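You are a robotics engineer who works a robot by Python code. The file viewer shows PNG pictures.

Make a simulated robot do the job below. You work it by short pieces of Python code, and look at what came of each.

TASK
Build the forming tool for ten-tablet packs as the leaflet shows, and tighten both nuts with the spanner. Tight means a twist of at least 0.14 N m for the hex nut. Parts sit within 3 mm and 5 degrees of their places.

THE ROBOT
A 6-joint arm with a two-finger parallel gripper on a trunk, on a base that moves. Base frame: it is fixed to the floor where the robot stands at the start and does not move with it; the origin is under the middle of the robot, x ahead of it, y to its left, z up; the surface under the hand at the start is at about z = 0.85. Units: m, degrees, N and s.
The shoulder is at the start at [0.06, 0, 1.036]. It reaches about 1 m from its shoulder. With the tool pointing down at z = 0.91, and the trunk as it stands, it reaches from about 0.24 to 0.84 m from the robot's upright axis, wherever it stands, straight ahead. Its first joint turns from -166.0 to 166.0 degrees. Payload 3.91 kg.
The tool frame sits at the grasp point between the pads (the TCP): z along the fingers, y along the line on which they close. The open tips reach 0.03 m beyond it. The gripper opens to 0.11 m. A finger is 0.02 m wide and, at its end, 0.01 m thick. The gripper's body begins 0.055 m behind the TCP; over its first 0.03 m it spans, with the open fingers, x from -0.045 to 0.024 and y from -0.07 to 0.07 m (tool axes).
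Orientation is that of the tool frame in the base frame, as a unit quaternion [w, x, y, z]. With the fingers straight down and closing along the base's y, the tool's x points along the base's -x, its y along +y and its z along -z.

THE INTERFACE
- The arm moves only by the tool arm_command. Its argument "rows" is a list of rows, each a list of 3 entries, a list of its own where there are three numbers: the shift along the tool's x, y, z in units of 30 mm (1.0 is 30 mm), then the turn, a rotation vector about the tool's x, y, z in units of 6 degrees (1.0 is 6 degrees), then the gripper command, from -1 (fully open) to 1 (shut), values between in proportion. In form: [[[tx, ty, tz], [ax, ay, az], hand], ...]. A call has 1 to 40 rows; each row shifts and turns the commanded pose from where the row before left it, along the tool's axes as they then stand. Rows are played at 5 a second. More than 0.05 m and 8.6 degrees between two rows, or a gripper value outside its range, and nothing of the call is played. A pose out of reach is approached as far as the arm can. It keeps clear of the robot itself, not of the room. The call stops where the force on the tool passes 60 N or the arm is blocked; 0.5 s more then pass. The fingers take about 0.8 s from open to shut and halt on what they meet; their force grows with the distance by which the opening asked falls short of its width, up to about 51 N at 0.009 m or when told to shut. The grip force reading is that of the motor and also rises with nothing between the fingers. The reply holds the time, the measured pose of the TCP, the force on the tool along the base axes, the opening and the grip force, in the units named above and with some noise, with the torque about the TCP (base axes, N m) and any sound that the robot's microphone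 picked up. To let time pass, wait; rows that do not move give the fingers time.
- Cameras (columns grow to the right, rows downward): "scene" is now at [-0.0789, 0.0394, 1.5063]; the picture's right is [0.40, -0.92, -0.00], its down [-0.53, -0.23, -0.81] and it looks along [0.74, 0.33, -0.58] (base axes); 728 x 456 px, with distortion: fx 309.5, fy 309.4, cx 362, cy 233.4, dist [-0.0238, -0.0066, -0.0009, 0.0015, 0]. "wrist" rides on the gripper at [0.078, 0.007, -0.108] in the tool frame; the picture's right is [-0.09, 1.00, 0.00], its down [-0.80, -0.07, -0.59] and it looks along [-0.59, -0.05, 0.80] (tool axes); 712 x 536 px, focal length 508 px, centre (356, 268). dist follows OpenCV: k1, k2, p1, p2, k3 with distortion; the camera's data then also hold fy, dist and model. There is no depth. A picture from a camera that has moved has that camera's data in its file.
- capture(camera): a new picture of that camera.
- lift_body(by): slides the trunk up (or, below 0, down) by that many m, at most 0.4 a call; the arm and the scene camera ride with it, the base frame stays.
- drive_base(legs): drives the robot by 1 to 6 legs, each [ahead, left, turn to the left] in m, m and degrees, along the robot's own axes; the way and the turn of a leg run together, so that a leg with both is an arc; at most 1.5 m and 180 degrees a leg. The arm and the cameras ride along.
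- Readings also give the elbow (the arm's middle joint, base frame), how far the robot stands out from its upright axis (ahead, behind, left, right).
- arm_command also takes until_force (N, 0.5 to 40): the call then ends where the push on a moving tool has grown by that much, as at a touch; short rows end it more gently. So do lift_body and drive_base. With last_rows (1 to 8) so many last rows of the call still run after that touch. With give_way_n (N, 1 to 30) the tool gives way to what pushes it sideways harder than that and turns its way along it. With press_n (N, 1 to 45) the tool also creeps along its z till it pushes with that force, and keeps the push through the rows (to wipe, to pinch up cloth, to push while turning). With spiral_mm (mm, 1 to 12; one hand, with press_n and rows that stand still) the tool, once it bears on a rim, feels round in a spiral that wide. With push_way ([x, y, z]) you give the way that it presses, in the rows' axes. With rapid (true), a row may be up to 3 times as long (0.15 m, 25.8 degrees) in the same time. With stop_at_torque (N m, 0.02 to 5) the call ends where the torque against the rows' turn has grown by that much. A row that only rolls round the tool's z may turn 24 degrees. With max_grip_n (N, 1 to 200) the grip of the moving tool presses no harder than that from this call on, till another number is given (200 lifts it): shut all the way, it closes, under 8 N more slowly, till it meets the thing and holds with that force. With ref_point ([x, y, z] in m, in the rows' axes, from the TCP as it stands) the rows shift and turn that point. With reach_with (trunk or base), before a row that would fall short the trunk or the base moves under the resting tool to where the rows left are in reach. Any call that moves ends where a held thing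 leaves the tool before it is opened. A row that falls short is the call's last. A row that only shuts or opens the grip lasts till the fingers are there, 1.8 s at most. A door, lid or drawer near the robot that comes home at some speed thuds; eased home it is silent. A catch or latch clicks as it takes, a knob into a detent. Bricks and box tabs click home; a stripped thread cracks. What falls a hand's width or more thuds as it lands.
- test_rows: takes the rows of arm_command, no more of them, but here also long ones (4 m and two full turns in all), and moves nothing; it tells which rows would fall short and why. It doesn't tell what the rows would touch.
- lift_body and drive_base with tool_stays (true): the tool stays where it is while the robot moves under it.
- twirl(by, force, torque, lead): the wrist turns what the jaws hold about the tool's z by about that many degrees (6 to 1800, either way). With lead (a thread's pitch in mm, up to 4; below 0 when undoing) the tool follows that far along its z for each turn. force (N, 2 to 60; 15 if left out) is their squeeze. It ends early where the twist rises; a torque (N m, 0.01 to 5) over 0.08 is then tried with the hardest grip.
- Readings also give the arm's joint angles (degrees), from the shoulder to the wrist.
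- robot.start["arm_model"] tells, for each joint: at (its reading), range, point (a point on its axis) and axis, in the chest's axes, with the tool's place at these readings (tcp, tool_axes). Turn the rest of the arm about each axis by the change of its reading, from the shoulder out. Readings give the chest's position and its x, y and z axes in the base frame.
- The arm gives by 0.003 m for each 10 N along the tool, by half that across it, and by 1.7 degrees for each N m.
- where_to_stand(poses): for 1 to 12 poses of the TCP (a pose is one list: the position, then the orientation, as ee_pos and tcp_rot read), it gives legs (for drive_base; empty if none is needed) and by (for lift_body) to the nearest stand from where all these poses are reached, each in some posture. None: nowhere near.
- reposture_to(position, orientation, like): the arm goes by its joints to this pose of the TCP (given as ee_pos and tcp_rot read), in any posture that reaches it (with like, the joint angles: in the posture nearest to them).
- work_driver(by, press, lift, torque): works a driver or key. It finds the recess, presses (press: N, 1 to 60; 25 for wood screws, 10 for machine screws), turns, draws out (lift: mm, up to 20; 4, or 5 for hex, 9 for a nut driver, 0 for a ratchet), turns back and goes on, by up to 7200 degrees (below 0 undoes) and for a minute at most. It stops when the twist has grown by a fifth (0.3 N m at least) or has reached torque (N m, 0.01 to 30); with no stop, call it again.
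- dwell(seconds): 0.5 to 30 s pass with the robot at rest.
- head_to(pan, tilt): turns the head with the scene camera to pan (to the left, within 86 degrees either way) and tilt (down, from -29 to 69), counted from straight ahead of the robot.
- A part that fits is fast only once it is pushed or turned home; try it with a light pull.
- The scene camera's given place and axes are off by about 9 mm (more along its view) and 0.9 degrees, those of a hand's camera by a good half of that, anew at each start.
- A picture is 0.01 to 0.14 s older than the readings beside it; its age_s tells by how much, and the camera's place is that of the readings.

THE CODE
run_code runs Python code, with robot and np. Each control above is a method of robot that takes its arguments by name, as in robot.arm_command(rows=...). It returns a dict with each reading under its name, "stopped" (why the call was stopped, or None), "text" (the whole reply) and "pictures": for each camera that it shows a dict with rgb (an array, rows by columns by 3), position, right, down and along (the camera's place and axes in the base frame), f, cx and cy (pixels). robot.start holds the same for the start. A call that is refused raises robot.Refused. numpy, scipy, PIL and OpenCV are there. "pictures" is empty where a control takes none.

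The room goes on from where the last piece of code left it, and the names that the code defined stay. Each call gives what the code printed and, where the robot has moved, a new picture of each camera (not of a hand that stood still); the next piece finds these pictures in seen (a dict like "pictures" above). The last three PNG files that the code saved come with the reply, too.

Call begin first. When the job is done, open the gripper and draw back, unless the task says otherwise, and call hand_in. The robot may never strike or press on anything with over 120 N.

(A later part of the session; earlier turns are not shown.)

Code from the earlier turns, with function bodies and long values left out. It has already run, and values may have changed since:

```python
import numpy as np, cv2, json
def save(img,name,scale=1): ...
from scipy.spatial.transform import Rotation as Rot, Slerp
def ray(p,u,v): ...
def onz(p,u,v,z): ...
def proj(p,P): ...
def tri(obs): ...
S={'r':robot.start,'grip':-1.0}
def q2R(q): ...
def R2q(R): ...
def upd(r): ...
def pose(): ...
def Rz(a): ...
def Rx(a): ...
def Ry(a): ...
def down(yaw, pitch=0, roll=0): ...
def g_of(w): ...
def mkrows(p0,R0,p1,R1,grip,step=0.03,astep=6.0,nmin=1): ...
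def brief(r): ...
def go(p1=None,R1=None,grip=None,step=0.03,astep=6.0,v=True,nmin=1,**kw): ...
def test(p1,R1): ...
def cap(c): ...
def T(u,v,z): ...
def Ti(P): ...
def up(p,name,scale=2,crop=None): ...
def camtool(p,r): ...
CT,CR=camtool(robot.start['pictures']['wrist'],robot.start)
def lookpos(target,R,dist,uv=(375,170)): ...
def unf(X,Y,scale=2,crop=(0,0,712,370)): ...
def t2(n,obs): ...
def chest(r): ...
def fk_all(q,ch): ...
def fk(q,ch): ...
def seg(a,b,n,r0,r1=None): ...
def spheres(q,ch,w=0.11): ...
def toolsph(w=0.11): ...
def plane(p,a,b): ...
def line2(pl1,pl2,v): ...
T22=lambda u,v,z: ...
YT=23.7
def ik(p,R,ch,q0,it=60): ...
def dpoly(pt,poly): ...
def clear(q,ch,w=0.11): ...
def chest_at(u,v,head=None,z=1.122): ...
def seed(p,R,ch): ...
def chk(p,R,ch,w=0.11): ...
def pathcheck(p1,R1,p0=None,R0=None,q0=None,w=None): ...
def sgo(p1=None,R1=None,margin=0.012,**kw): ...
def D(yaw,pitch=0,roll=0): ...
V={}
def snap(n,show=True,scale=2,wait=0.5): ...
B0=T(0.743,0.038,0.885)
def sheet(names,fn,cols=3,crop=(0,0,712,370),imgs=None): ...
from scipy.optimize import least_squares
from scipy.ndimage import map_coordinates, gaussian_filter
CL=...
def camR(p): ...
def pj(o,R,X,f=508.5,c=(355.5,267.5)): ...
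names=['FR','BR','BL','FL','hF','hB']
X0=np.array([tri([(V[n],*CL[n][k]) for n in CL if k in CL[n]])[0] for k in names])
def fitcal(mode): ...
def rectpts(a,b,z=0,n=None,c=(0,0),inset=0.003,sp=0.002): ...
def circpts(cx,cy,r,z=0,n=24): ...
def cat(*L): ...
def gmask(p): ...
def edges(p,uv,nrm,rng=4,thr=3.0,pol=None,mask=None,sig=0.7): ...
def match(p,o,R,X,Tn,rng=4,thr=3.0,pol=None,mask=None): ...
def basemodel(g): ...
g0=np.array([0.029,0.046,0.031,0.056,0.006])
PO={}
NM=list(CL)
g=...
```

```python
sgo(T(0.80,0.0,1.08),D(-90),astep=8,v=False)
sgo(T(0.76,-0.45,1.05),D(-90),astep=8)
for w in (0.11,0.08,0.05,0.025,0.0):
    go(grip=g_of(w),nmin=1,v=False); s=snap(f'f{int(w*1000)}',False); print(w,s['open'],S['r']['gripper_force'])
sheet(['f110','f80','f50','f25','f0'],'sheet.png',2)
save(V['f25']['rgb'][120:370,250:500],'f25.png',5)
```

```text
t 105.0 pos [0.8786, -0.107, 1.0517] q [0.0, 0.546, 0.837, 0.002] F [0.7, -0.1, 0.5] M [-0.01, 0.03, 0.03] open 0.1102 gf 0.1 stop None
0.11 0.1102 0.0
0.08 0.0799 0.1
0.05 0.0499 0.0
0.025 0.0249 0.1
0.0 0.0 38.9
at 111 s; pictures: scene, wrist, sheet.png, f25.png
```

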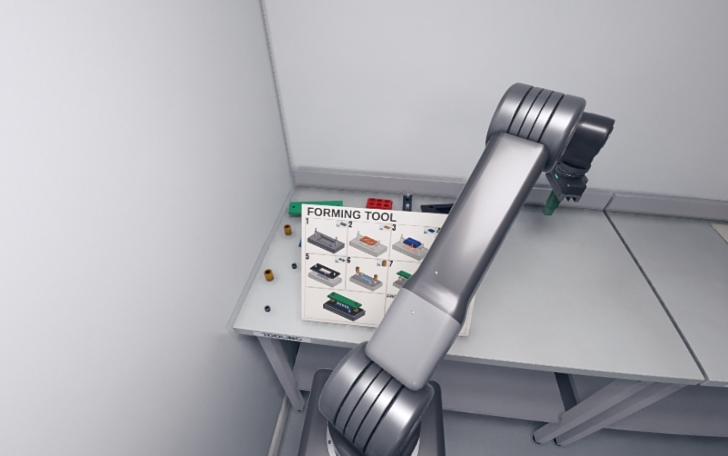

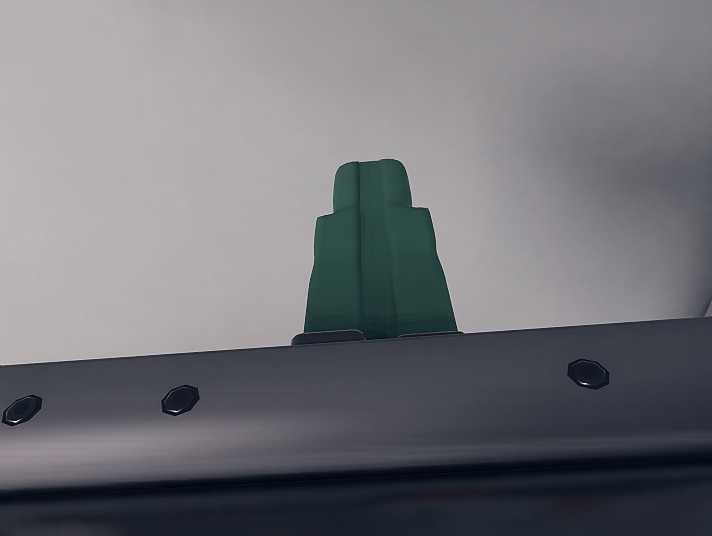

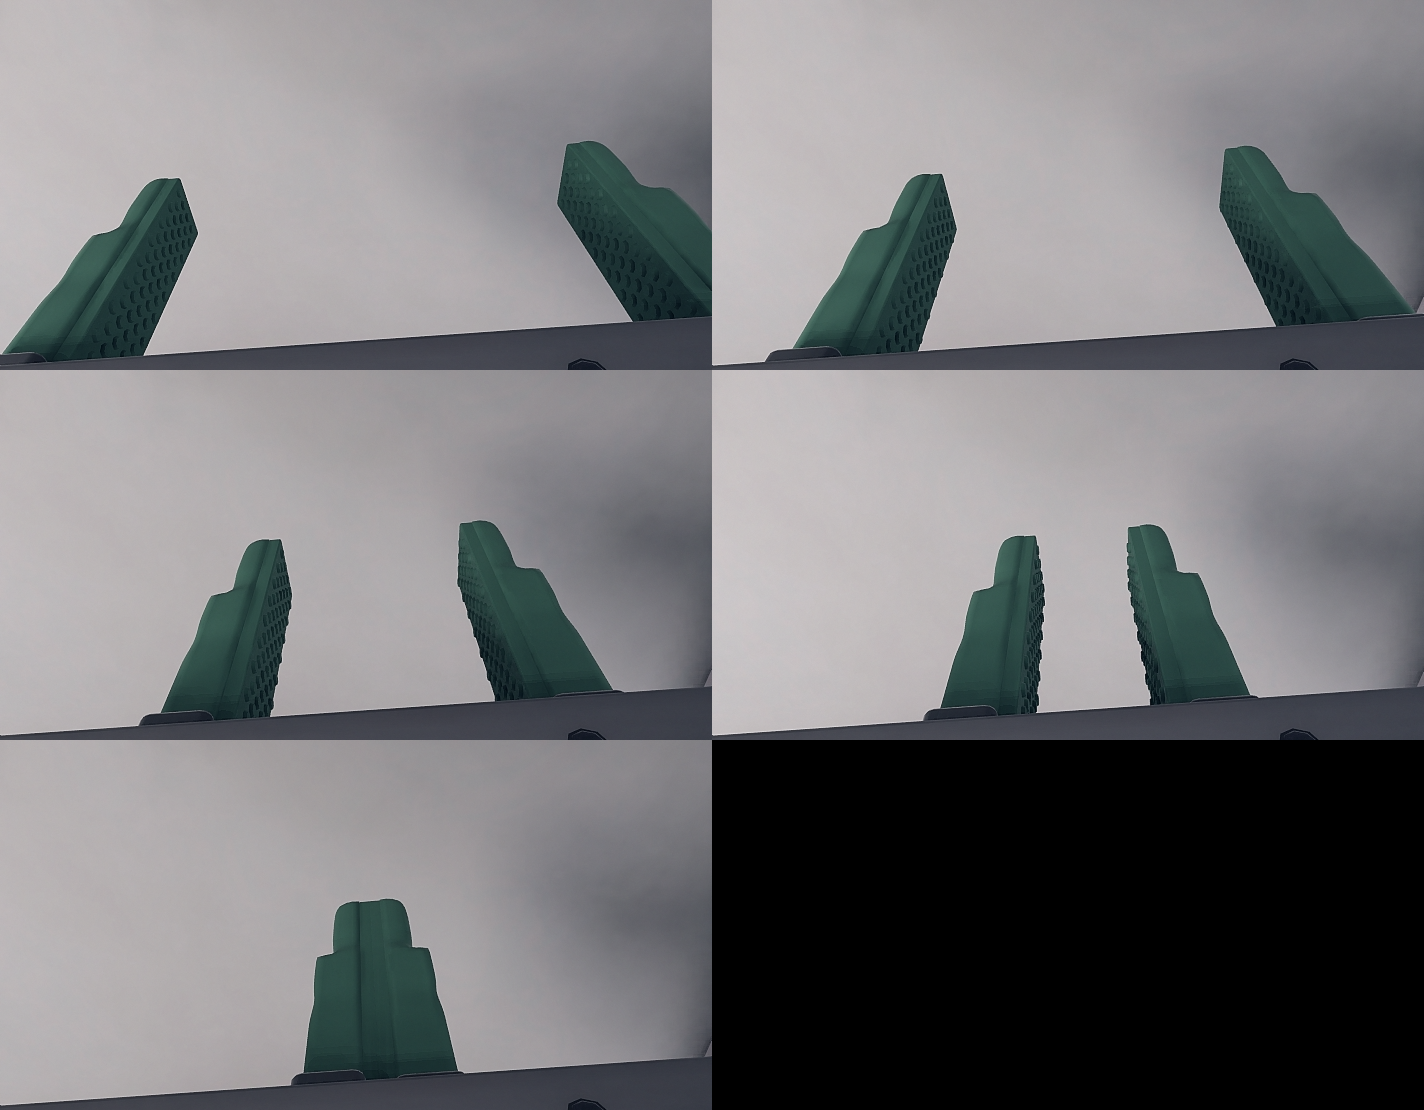

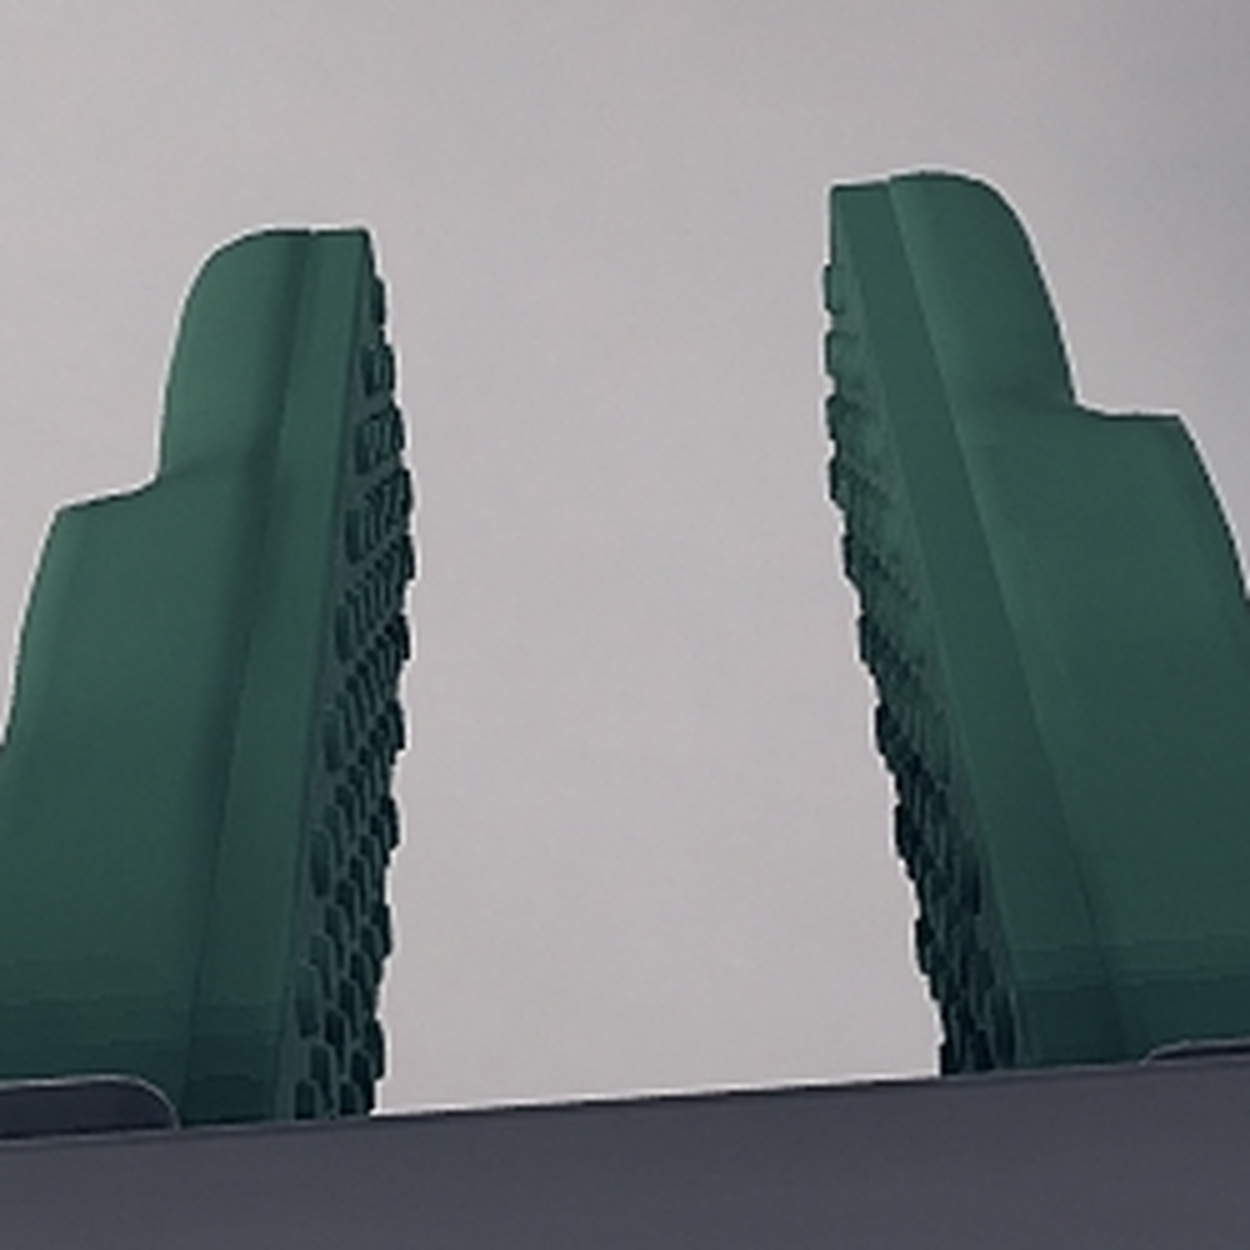

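```python
go(grip=-1,v=False)
allv=[V[n] for n in V if n!='c0']
CRn=Rot.from_matrix([p['tR'].T@camR(p) for p in allv[:11]]).mean().as_matrix(); CTn=np.mean([p['tR'].T@(p['position']-p['tp']) for p in allv[:11]],0)
print(CTn,CRn)
def fmodel(w,dl,hw,zt=0.03,far=True):
    L=[]
    for s in (-1,1):
        y=s*(w/2+dl)
        if far:
            xs=np.linspace(-hw*0.85,hw*0.85,20);L.append((np.c_[xs,np.full(20,y),np.full(20,zt)],np.tile([1.,0,0],(20,1))))
            zs=np.linspace(0.028,-0.015,30);L.append((np.c_[np.full(30,-hw),np.full(30,y),zs],np.tile([0,0,1.],(30,1))))
        ys=y+s*np.linspace(0.0008,0.0024,6);L.append((np.c_[np.full(6,hw),ys,np.full(6,zt)],np.tile([0,1.,0],(6,1))))
    return cat(*L)
R0c=CRn@Rot.from_rotvec(np.radians([-0.18,0.41,-0.27])).as_matrix()
FC=[((0.01,-1),(180.3,178.5)),((-0.01,-1),(198,233)),((0.01,1),(566.5,144.5)),((-0.01,1),(557,203.5))]
s=least_squares(lambda x:np.concatenate([pj(x[:3],R0c,np.array([np.sign(a)*x[3],b*0.0551,0.03]))[0]-uv for (a,b),uv in FC]),np.r_[CTn,0.01]);print(s.x,s.fun)
x=np.r_[s.x[:3],0,0,0,0,s.x[3]]
full=np.ones((536,712),bool);full[315:]=False
FV=[('f110',True),('f80',True),('f50',False),('f25',False)]
for it in range(3):
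    Rc=R0c@Rot.from_rotvec(x[3:6]).as_matrix()
    MF={n:match(V[n],x[:3],Rc,*fmodel(V[n]['open'],x[6],x[7],far=f),rng=3,thr=10,mask=full) for n,f in FV}
    def res(x):
        Rc=R0c@Rot.from_rotvec(x[3:6]).as_matrix();out=[]
        for n,f in FV:
            e,nr,ok=MF[n];out.append(((pj(x[:3],Rc,fmodel(V[n]['open'],x[6],x[7],far=f)[0])-e)*nr).sum(1)[ok])
        return np.r_[np.concatenate(out),np.degrees(x[3:6])/0.1*0.3]
    s=least_squares(res,x,loss='soft_l1',f_scale=0.3,x_scale='jac');x=s.x
    print(np.sqrt(np.mean(s.fun**2)),x[:3]*1000,np.degrees(x[3:6]),x[6:]*1000)
xf=x.copy()
for mode in ('cam','ee','fk'):
    def tp_(n):
        p=V[n];Rt=camR(p)@CRn.T
        if mode=='cam': return p['position']-Rt@CTn,Rt
        if mode=='ee': return p['tp'],p['tR']
        return fk(p['q'],chest(S['r']))
    def res(x):
        Rb=Rz(YT)@Rot.from_rotvec(x[3:6]).as_matrix();Rh=CRn@Rot.from_rotvec(x[9:12]).as_matrix();out=[]
        for n in NM:
            Rc=Rb@Rot.from_rotvec(PO[n][3:]).as_matrix();oc=T(*x[:3])+Rb@PO[n][:3]*x[12]
            Rt=Rc@Rh.T;pt=oc-Rt@x[6:9];p1,R1=tp_(n)
            out.append(np.r_[(pt-p1)*1000,np.degrees(Rot.from_matrix(Rt@R1.T).as_rotvec())*5])
        return np.concatenate(out)
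    s=least_squares(res,np.r_[0.749,0.032,0.88,0,0,0,CTn,0,0,0,1]);x=s.x
    print(mode,x[:3],np.degrees(x[3:6]),x[6:9]*1000,np.degrees(x[9:12]),x[12]);print(s.fun.reshape(-1,6).std(0)/[1,1,1,5,5,5])
```

```text
[ 0.0774  0.0065 -0.1088] [[-0.0884 -0.801  -0.5921]
 [ 0.9961 -0.0712 -0.0524]
 [-0.0002 -0.5945  0.8041]]
[ 0.0718  0.0004 -0.104   0.0094] [ 0.0544 -2.3445 -0.3962 -2.0664  0.6105  2.2744 -0.3316  1.9903]
0.19880282083509582 [  73.3595    1.4105 -107.007 ] [-0.0285 -0.3785  0.587 ] [1.2377 9.778 ]
0.18616029127987221 [  73.3432    1.3973 -107.0078] [-0.0264 -0.3742  0.5908] [1.2313 9.7879]
0.18326931345185737 [  73.3462    1.3887 -107.02  ] [-0.0248 -0.3712  0.5891] [1.2349 9.788 ]
cam [0.7484 0.0319 0.8766] [ 0.0448 -0.004  -0.8292] [ 69.4805   1.7964 -97.6854] [-0.128  -0.083   0.3955] 0.9905902152062436
[0.4853 0.4595 0.4975 0.1423 0.0843 0.07  ]
ee [0.7492 0.0318 0.881 ] [ 0.0631  0.0232 -0.5313] [  71.5329    1.1111 -106.4219] [-0.1325  0.0924  0.17  ] 1.0072190142663635
[0.5052 0.6168 0.4557 0.1611 0.102  0.0847]
fk [0.7483 0.0316 0.8824] [ 0.1898 -0.0339 -0.5774] [  71.0465    1.292  -105.0518] [-0.1507  0.0707  0.1815] 1.0003732416185986
[0.2641 0.6256 0.4844 0.1362 0.0898 0.034 ]
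at 112 s; pictures: scene, wrist
```

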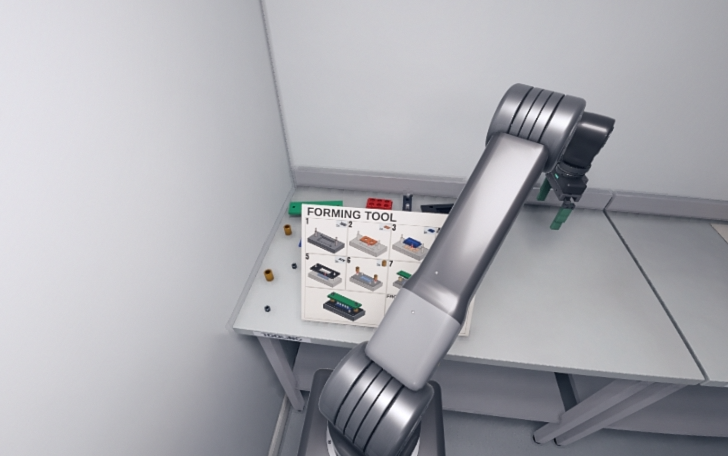

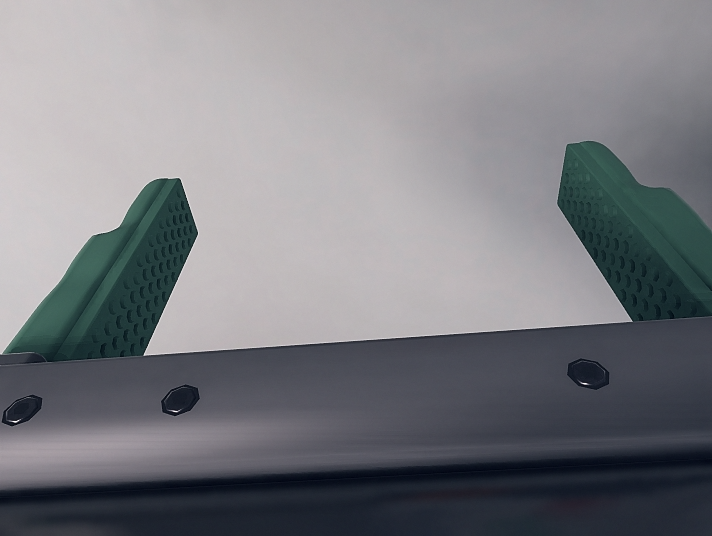

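```python
CAL=dict(t=xf[:3].copy(),R=R0c@Rot.from_rotvec(xf[3:6]).as_matrix())
def res(x):
    Rb=Rz(YT)@Rot.from_rotvec(x[3:6]).as_matrix();out=[]
    for n in NM:
        Rc=Rb@Rot.from_rotvec(PO[n][3:]).as_matrix();oc=T(*x[:3])+Rb@PO[n][:3]*x[6]
        Rt=Rc@CAL['R'].T;pt=oc-Rt@CAL['t'];p1,R1=V[n]['tp'],V[n]['tR']
        out.append(np.r_[(pt-p1)*1000,np.degrees(Rot.from_matrix(Rt@R1.T).as_rotvec())*5])
    return np.concatenate(out)
s=least_squares(res,np.r_[0.749,0.032,0.88,0,0,0,1]);x=s.x
print(x[:3],np.degrees(x[3:6]),x[6],g*x[6]*1000);print(s.fun.reshape(-1,6)/[1,1,1,5,5,5])
GB=g*x[6]; BASE=dict(p=T(*x[:3]),R=Rz(YT+np.degrees(x[5])))
def campose(p): return p['tp']+p['tR']@CAL['t'],p['tR']@CAL['R']
def locate(p,X,Tn,rngs=(6,3,2),init=None,prior=(0.002,0.004),thr=3):
    # true camera pose in the frame in which X is given
    o0,R0=campose(p);Rt0=p['tR'];x=np.zeros(6)
    def cam(x):
        Rt=Rot.from_rotvec(x[3:]).as_matrix()@Rt0;pt=p['tp']+x[:3];return pt+Rt@CAL['t'],Rt@CAL['R'],pt,Rt
    for rng in rngs:
        e,nr,ok=match(p,*cam(x)[:2],X,Tn,rng,thr)
        s=least_squares(lambda x:np.r_[((pj(*cam(x)[:2],X)-e)*nr).sum(1)[ok],x[:3]/prior[0],x[3:]/prior[1]],x,loss='soft_l1',f_scale=0.3,x_scale=0.001);x=s.x
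    return cam(x),x,np.median(abs(s.fun[:-6])),ok.sum()
def toW(F,XT): return XT[0]@F['R'].T+F['p'],XT[1]@F['R'].T
sgo(T(0.80,0.0,1.08),D(-90),astep=8,v=False)
sgo(T(0.748,0.06,1.01),D(-90),v=False)
def rel(d,rv=(0,0,0),n=1,grip=None,v=False,**kw):
    # shift d and turn rv (degrees) in the base frame's axes, from the commanded pose
    p0,R0=pose()
    if grip is not None: S['grip']=grip
    rows=mkrows(p0,R0,p0+np.array(d,float),Rot.from_rotvec(np.radians(rv)).as_matrix()@R0,S['grip'],nmin=n)
    r=upd(robot.arm_command(rows=rows,**kw))
    if v: brief(r)
    return r
prev=None
for d in [(0,0,0),(0,0,0),(1,0,0),(1,0,0),(1,0,0),(-1,0,0),(0,0.5,0),(0,0.5,0),(0,-0.5,0),(0,0,-5),(0,0,-5),(0,0,10),(0,0,0)]:
    rel(T(*d)/1000);p=snap('t',False);c,x,m,k=locate(p,*toW(BASE,basemodel(GB)))
    cur=np.r_[Ti(p['tp']),Ti(c[2]),Ti(p['position'])]*1000
    if prev is not None: print(d,np.round(cur-prev,2),'err',np.round(Ti(x[:3])*1000,2),np.round(np.degrees(Ti(x[3:])),2),round(m,2))
    prev=cur
```

```text
[0.7491 0.0316 0.8785] [ 0.0587  0.0317 -0.6818] 1.0200564262499474 [29.7682 46.9226 31.2391 57.4458  6.4059]
[[ 0.2622  1.0202  1.6359 -0.4194 -0.2134 -0.0382]
 [-0.7962  0.3618  0.0678  0.0721  0.1626 -0.047 ]
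 [ 0.3134 -0.6294 -0.3301  0.1822 -0.079  -0.0078]
 [ 0.2688  0.234  -0.3596 -0.1781 -0.1529 -0.0659]
 [-1.1552 -0.4252 -0.6846  0.1988  0.0374  0.1533]
 [ 0.6915  0.4628 -0.1065 -0.0217  0.1618 -0.0084]
 [-0.0053 -0.1248  0.4545  0.0305  0.0243 -0.0411]
 [-0.0504 -1.4516 -0.2259  0.0066  0.0372  0.0666]
 [-0.2481 -0.0248 -0.3557  0.1159  0.0155 -0.1274]
 [ 0.7194  0.577  -0.0958  0.1245  0.0453  0.1031]]
(0, 0, 0) [ 0.    0.    0.   -0.03 -0.03 -0.08  0.    0.    0.  ] err [-1.9  -0.72 -0.79] [ 0.    0.02 -0.11] 0.11
(1, 0, 0) [-0.32 -1.72 -0.2   1.13 -0.49 -0.99  1.13 -0.17 -1.2 ] err [-0.45  0.51 -1.58] [-0.05  0.03 -0.13] 0.13
(1, 0, 0) [ 1.27  1.41 -0.4   1.08  0.44  0.58  1.25  0.11 -0.4 ] err [-0.65 -0.45 -0.6 ] [ 0.01  0.03 -0.12] 0.13
(1, 0, 0) [ 0.83  0.4  -1.5   0.98  0.47 -0.88  0.04  0.09  0.2 ] err [-0.5  -0.39  0.01] [ 0.    0.02 -0.16] 0.13
(-1, 0, 0) [-2.18 -1.23  0.4  -1.55 -1.08 -0.46 -2.1  -1.81 -0.8 ] err [ 0.13 -0.23 -0.85] [-0.04  0.01 -0.13] 0.12
(0, 0.5, 0) [1.07 0.95 1.1  0.08 0.66 0.67 0.79 1.29 0.6 ] err [-0.86 -0.52 -1.28] [ 0.02  0.   -0.12] 0.1
(0, 0.5, 0) [-0.73  0.32  0.2  -0.06  1.37  0.18 -0.32  2.   -0.6 ] err [-0.19  0.53 -1.29] [ 0.01  0.02 -0.15] 0.13
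(0, -0.5, 0) [-1.03 -0.1  -1.   -0.   -0.62 -1.01  0.83 -1.35 -1.2 ] err [ 0.83  0.01 -1.3 ] [-0.04  0.   -0.11] 0.14
(0, 0, -5) [ 2.02 -0.12 -5.4   0.15 -0.95 -4.47 -1.13  0.17 -3.2 ] err [-1.04 -0.81 -0.38] [ 0.    0.02 -0.09] 0.13
(0, 0, -5) [-1.17 -0.69 -5.3  -0.92  0.26 -5.78  0.87 -1.26 -6.9 ] err [-0.78  0.13 -0.86] [ 0.    0.04 -0.13] 0.1
(0, 0, 10) [-0.64  0.28 10.2  -0.17 -0.23 10.99 -1.09 -0.5  12.1 ] err [-0.31 -0.38 -0.07] [-0.04  0.03 -0.13] 0.12
(0, 0, 0) [ 0.    0.    0.    0.01 -0.03  0.18  0.    0.    0.  ] err [-0.31 -0.41  0.11] [-0.    0.01 -0.1 ] 0.1
at 130 s; pictures: scene, wrist
```

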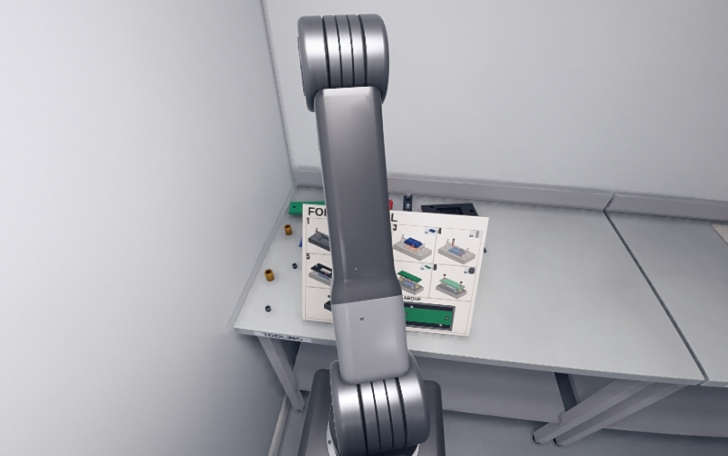

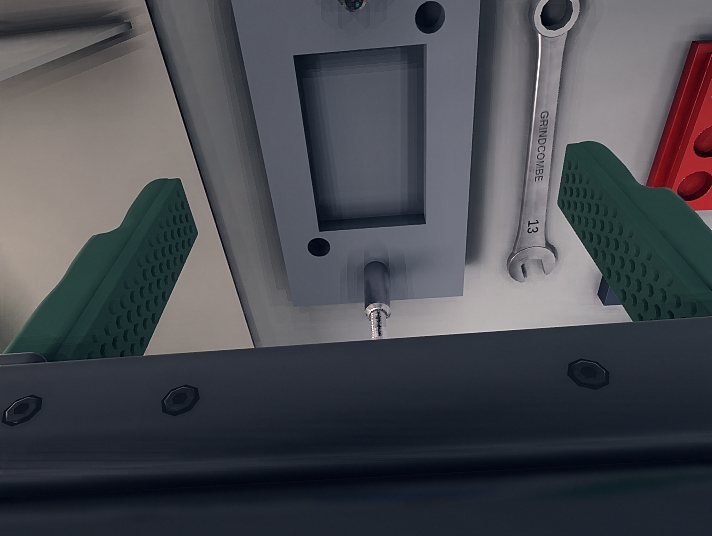

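```python
def view(n,target,yaw,dist,pit=0,uv=(375,170),show=True,via=None):
    R=D(yaw,pit);p=lookpos(T(*target),R,dist,uv)
    sgo(p,R,v=False,astep=8);s=snap(n,show);print(n,Ti(s['tp']),s['q']);return s
sgo(T(0.80,-0.1,1.06),D(-90),v=False)
view('s0',(0.79,-0.25,0.87),-80,0.25,show=False)
view('s1',(0.905,-0.22,0.875),-70,0.30,show=False)
view('d0',(0.94,-0.085,0.875),-30,0.25,show=False)
view('s2',(0.905,-0.22,0.875),15,0.28,show=False)
view('s3',(0.79,-0.25,0.87),20,0.24,show=False)
view('s4',(0.79,-0.25,0.87),105,0.25,show=False)
view('s5',(0.90,-0.22,0.875),90,0.30,show=False)
view('d1',(0.935,-0.085,0.875),60,0.24,show=False)
sheet(['s0','s3','s4','s1','s2','s5','d0','d1'],'sheet.png',2)
```

```text
s0 [ 0.7757 -0.2184  0.9861] [13.2, 51.8, 0.0, 68.7, 0.4, 59.5, 68.0]
s1 [ 0.88   -0.1725  1.0371] [7.5, 58.7, 0.0, 45.5, 0.1, 75.3, 63.1]
d0 [ 0.911  -0.0729  0.9886] [-1.0, 64.3, 0.0, 42.3, -0.4, 73.5, 31.7]
s2 [ 0.866  -0.2408  1.0181] [13.4, 60.9, 0.0, 44.3, 0.3, 75.1, -27.6]
s3 [ 0.7667 -0.2673  0.9767] [17.7, 53.6, 0.0, 67.1, -0.3, 59.0, -37.2]
s4 [ 0.805  -0.2756  0.9871] [17.6, 57.0, 0.0, 57.9, 0.2, 64.9, -121.8]
s5 [ 0.9063 -0.271   1.0336] [15.0, 67.4, 0.0, 28.2, 0.0, 84.3, -104.1]
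d1 [ 0.9269 -0.1109  0.9851] [2.1, 67.5, 0.0, 36.3, -0.2, 76.2, -61.5]
at 149 s; pictures: scene, wrist, sheet.png
```

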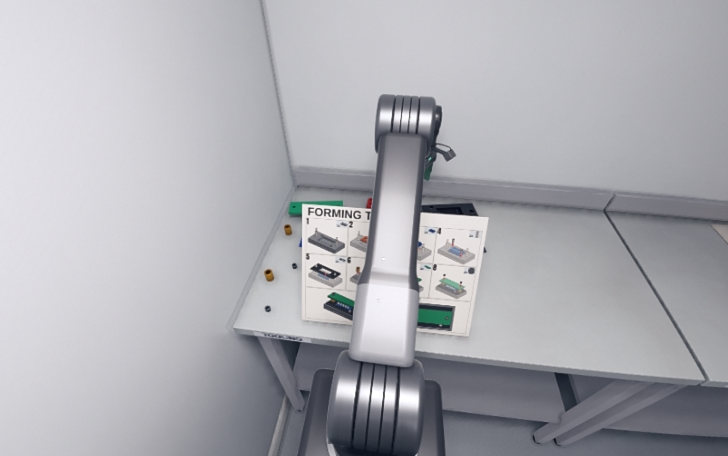

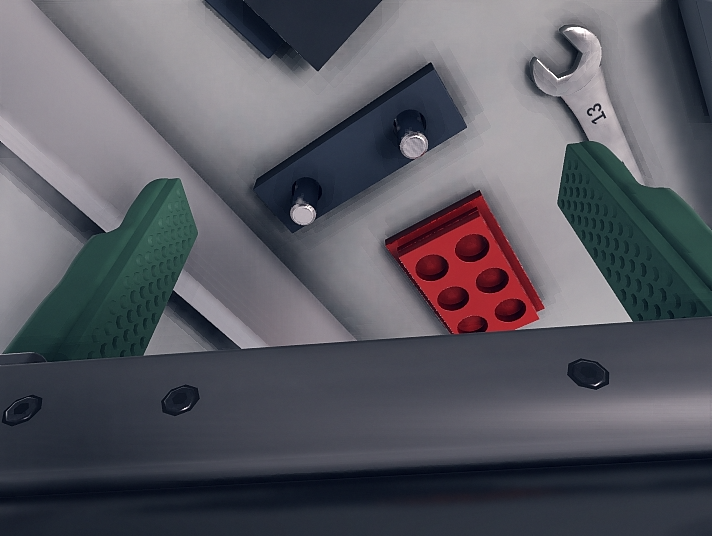

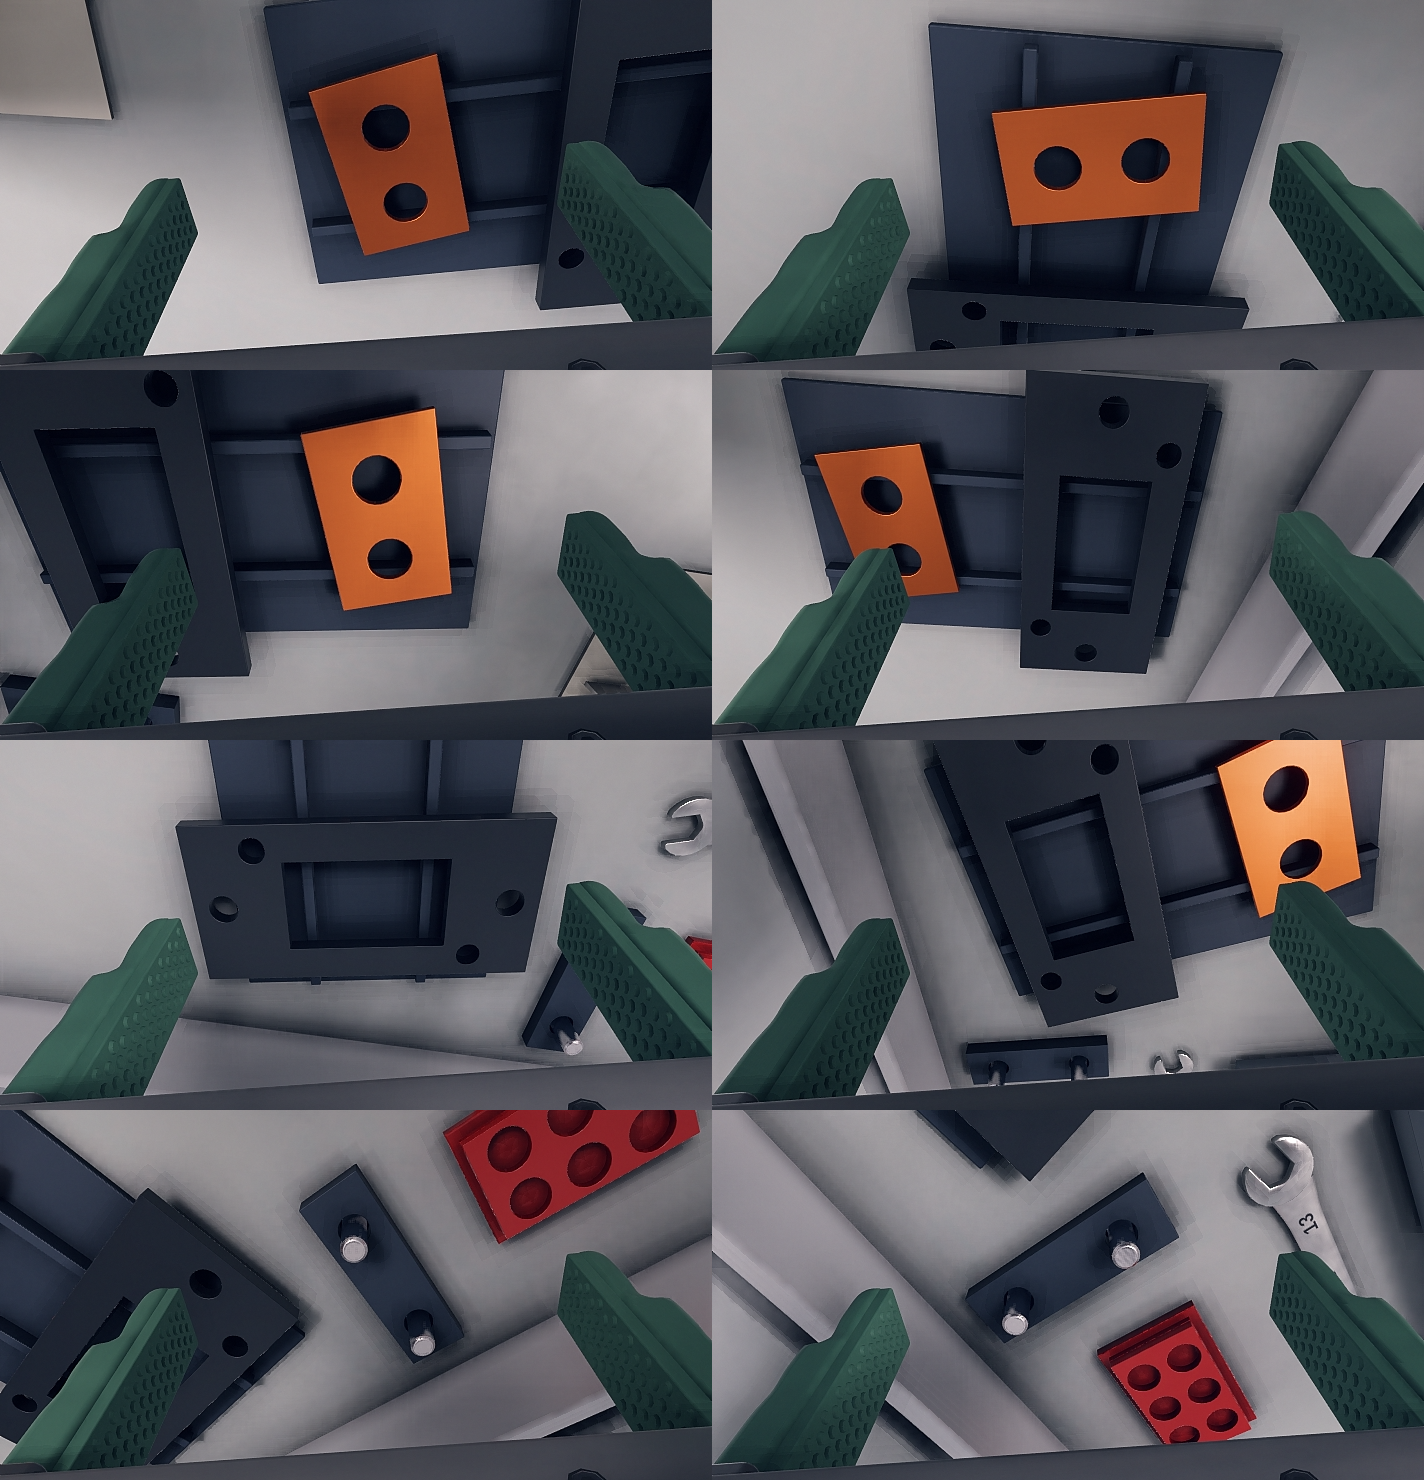

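```python
def fuse(p):
    if 'ee' not in p:
        p['ee']=p['tp'].copy();p['eR']=p['tR'].copy()
        Rt=Rot.from_matrix([camR(p)@CRn.T,p['eR']]).mean().as_matrix()
        p['tR']=Rt;p['tp']=0.55*p['ee']+0.45*(p['position']-Rt@CTn)
    return p
for n in V: fuse(V[n])
def snap(n,show=False,scale=2,wait=0.5):
    if wait: upd(robot.dwell(seconds=wait))
    p=dict(cap('wrist'));rr=S['r']
    p['tp']=np.array(rr['ee_pos']);p['tR']=q2R(rr['tcp_rot']);p['q']=rr.get('joint angles');p['open']=rr.get('opening')
    V[n]=fuse(p)
    if show: save(p['rgb'][:370],f'{n}.png',scale)
    return p
def cray(p,u,v):
    o,R=campose(p);d=R@np.array([(u-355.5)/508.5,(v-267.5)/508.5,1]);return o,d/np.linalg.norm(d)
def conz(n,u,v,z):
    o,d=cray(V[n],u,v);return Ti(o+d*(z-o[2])/d[2])
def ctri(name,*obs):
    A=np.zeros((3,3));b=np.zeros(3)
    for n,u,v in obs:
        o,d=cray(V[n],u,v);M=np.eye(3)-np.outer(d,d);A+=M;b+=M@o
    X=np.linalg.solve(A,b)
    if name: print(name,Ti(X),[tuple(np.round(pj(*campose(V[n]),X)[0]-[u,v],1).tolist()) for n,u,v in obs])
    return Ti(X)
def frame(x): return dict(p=T(*x[:3]),R=Rz(YT+x[3]))
def fitobj(model,x0,views,rngs=(6,3,2),thr=3,free=None,sig=(0.0005,0.002),v=True):
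    # model(x) -> world points, tangents
    x=np.array(x0,float);free=list(range(len(x))) if free is None else free;nf=len(free)
    y=np.r_[x[free],np.zeros(6*len(views))]
    def cam(y,i):
        p=V[views[i]];z=y[nf+6*i:nf+6*i+6];Rt=Rot.from_rotvec(z[3:]).as_matrix()@p['tR'];return p['tp']+z[:3]+Rt@CAL['t'],Rt@CAL['R']
    def full(y): xx=x.copy();xx[free]=y[:nf];return xx
    for rng in rngs:
        X,Tn=model(full(y));MT=[match(V[n],*cam(y,i),X,Tn,rng,thr) for i,n in enumerate(views)]
        def res(y):
            X,_=model(full(y));out=[((pj(*cam(y,i),X)-e)*nr).sum(1)[ok] for i,(e,nr,ok) in enumerate(MT)]
            z=y[nf:].reshape(-1,6);return np.r_[np.concatenate(out),(z[:,:3]/sig[0]).ravel()*0.3,(z[:,3:]/sig[1]).ravel()*0.3]
        s=least_squares(res,y,loss='soft_l1',f_scale=0.3,x_scale='jac');y=s.x
    if v: print('fit',full(y),'med',round(np.median(abs(s.fun)),3),'n',[int(m[2].sum()) for m in MT],'shift mm',np.round(y[nf:].reshape(-1,6)[:,:3]*1000,1).tolist())
    S['cams']=[cam(y,i) for i in range(len(views))]
    return full(y)
def overlay(n,X,cam=None,crop=None,scale=3,fn=None,col=(255,255,0)):
    p=V[n];uv=pj(*(cam or campose(p)),X)
    if crop is None:
        lo=np.clip(uv.min(0)-20,0,[711,370]).astype(int);hi=np.clip(uv.max(0)+20,0,[712,380]).astype(int);crop=(lo[0],lo[1],hi[0],hi[1])
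    img=cv2.resize(p['rgb'][crop[1]:crop[3],crop[0]:crop[2]],None,fx=scale,fy=scale,interpolation=cv2.INTER_CUBIC)
    for u,v in uv: cv2.circle(img,(int(round(((u-crop[0]+0.5)*scale-0.5)*4)),int(round(((v-crop[1]+0.5)*scale-0.5)*4))),4,col,-1,cv2.LINE_AA,2)
    if fn: save(img,fn)
    return img
a=ctri('sh FL',('s0',309,92),('s3',493,94),('s4',451,223));b=ctri('sh BL',('s0',437,54),('s3',487,211),('s4',343,240))
c=ctri('sh BR',('s0',469,230),('s3',301,225),('s4',301,66));d=ctri('sh FR',('s0',365,255),('s3',281,113),('s4',434,39))
cen=(a+b+c+d)/4;yaw=np.degrees(np.arctan2(*(b-a+c-d)[1::-1]));print(cen,yaw,np.linalg.norm(b-a),np.linalg.norm(a-d))
def shimL(x): return cat(rectpts(x[0],x[1],n=20),circpts(0,-x[2],x[3]),circpts(0,x[2],x[3]))
xs=fitobj(lambda x:toW(frame(x),shimL(x[4:])),[*cen,yaw,0.028,0.045,0.02,0.0105],['s0','s3','s4'],thr=8)
overlay('s3',toW(frame(xs),shimL(xs[4:]))[0],S['cams'][1],fn='o.png',scale=4)
ctri('rail end',('s0',289,101),('s3',473,62),('s4',470,193))
ctri('rack corner',('s0',319,283),('s3',217,23))
ctri('fr hole FR',('s1',328,257),('s2',251,111),('s5',392,19));ctri('fr hole BL',('s1',456,85),('s2',467,214),('s5',339,241))
ctri('fr hole L',('s1',402,41),('s2',510,163),('s5',394,253));ctri('fr hole R',('s1',373,282),('s2',224,169))
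ctri('d1 top',('d0',353,139),('d1',414,146));ctri('d2 top',('d0',421,235),('d1',303,214));ctri('holder',('d0',357,54),('d1',466,127))
```

```text
sh FL [ 0.7496 -0.2177  0.8685] [(-1.4, -0.2), (-0.2, 0.9), (-0.5, -0.3)]
sh BL [ 0.803  -0.1976  0.8685] [(-1.6, -1.2), (-1.5, 1.1), (-0.1, 0.3)]
sh BR [ 0.8343 -0.2829  0.8685] [(-1.1, -0.6), (-0.4, 1.1), (-0.1, -0.3)]
sh FR [ 0.7812 -0.3027  0.8683] [(-1.4, -0.8), (-1.0, 1.5), (-0.3, -0.0)]
[ 0.792  -0.2502  0.8685] 20.502557744481194 0.05704245042121367 0.09071351190236504
fit [ 0.792  -0.2504  0.8685 20.3813  0.0286  0.0457  0.0201  0.0111] med 0.089 n [128, 128, 128] shift mm [[-0.5, -0.0, 0.2], [0.4, -0.0, -0.2], [0.0, 0.1, 0.0]]
rail end [ 0.7406 -0.2277  0.8543] [(1.4, 1.4), (-0.3, -4.1), (-2.0, 2.1)]
rack corner [ 0.7565 -0.3361  0.8524] [(-1.2, -0.8), (-1.1, 1.7)]
fr hole FR [ 0.8901 -0.2929  0.8748] [(0.6, -0.5), (-0.9, 0.5), (1.2, 0.0)]
fr hole BL [ 0.9301 -0.1689  0.875 ] [(0.3, -0.6), (-0.8, 0.4), (0.6, 0.1)]
fr hole L [ 0.8962 -0.1555  0.8743] [(0.2, -0.8), (-1.5, 0.2), (0.5, 0.6)]
fr hole R [ 0.9234 -0.3051  0.8758] [(-0.2, -0.2), (-0.2, 0.4)]
d1 top [ 0.9187 -0.0868  0.8855] [(-0.3, -0.2), (-0.2, 0.3)]
d2 top [ 0.9784 -0.088   0.8858] [(-0.1, -0.1), (-0.1, 0.1)]
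holder [ 0.897  -0.0692  0.8576] [(0.5, 0.4), (0.4, -0.5)]
at 149 s; pictures: o.png
```

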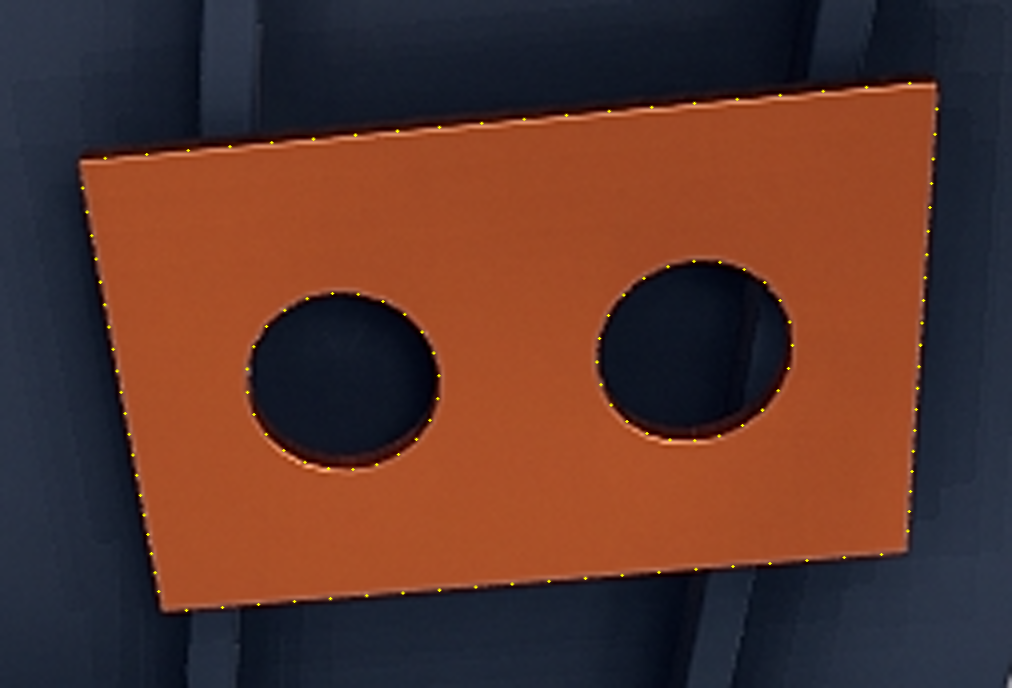

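```python
def zoom(n,c,h=40,scale=6,gamma=1.0,grid=10):
    p=V[n] if isinstance(n,str) else n
    x0,y0=int(c[0]-h),int(c[1]-h)
    img=cv2.copyMakeBorder(p['rgb'],200,200,200,200,cv2.BORDER_CONSTANT)[y0+200:y0+200+2*h,x0+200:x0+200+2*h]
    img=(255*(img/255.)**gamma).astype(np.uint8)
    img=cv2.resize(img,None,fx=scale,fy=scale,interpolation=cv2.INTER_CUBIC)
    if grid:
        for u in range(-(-x0//grid)*grid,x0+2*h,grid):
            X=int((u-x0+0.5)*scale);cv2.line(img,(X,0),(X,6),(255,255,0),1)
            if u%(2*grid)==0: cv2.putText(img,str(u),(X-12,18),0,0.38,(255,255,0),1,cv2.LINE_AA)
        for v in range(-(-y0//grid)*grid,y0+2*h,grid):
            Y=int((v-y0+0.5)*scale);cv2.line(img,(0,Y),(6,Y),(255,255,0),1)
            if v%(2*grid)==0: cv2.putText(img,str(v),(8,Y+4),0,0.38,(255,255,0),1,cv2.LINE_AA)
    return img
def Bw(x,y,z): return BASE['p']+BASE['R']@np.array([x,y,z],float)
def Bi(X): return BASE['R'].T@(np.array(X)-BASE['p'])
def refine(n,XT=None):
    p=V[n];c,x,m,k=locate(p,*(XT or toW(BASE,basemodel(GB))));p['tp'],p['tR']=c[2],c[3];return x,m,k
for n in NM: print(n,*refine(n))
ims=[zoom('c10',(275,175),60,5,0.8),zoom('c3',(287,260),60,5,0.8),zoom('c7',(318,295),60,5,0.8),zoom('c10',(400,215),60,5,0.6),zoom('c3',(370,190),60,5,0.6),zoom('c2',(535,130),60,5,0.8)]
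sheet(None,'sheet.png',3,imgs=ims)
```

```text
c1 [ 0.0007 -0.0003  0.0008 -0.0019 -0.0011  0.0001] 0.15028431011383564 144
c2 [-0.0001  0.0003 -0.      0.0002  0.0003 -0.0002] 0.042576076569660795 144
c3 [ 0.0004  0.0001 -0.0003  0.0008 -0.0008 -0.0007] 0.05715967528605294 144
c4 [ 0.0009  0.0004 -0.0008 -0.0002 -0.0005 -0.0003] 0.12274382915468282 126
c5 [-0.0003  0.     -0.0001  0.0004  0.0003  0.0013] 0.047670635112698284 144
c6 [ 0.0001  0.0005 -0.0003 -0.0001  0.0002  0.0003] 0.10407006848686254 144
c7 [ 0.0002 -0.0002  0.0006 -0.0001 -0.0002 -0.0004] 0.036694332614327585 144
c8 [-0.     -0.0008 -0.0005 -0.0002  0.0002  0.0006] 0.09226028287782487 144
c9 [-0.0001 -0.0002 -0.0002 -0.0001 -0.0001 -0.0006] 0.04584979284359383 134
c10 [ 0.0002  0.0005 -0.0003  0.0008 -0.0002  0.0011] 0.04165892367189383 144
at 149 s; pictures: sheet.png
```

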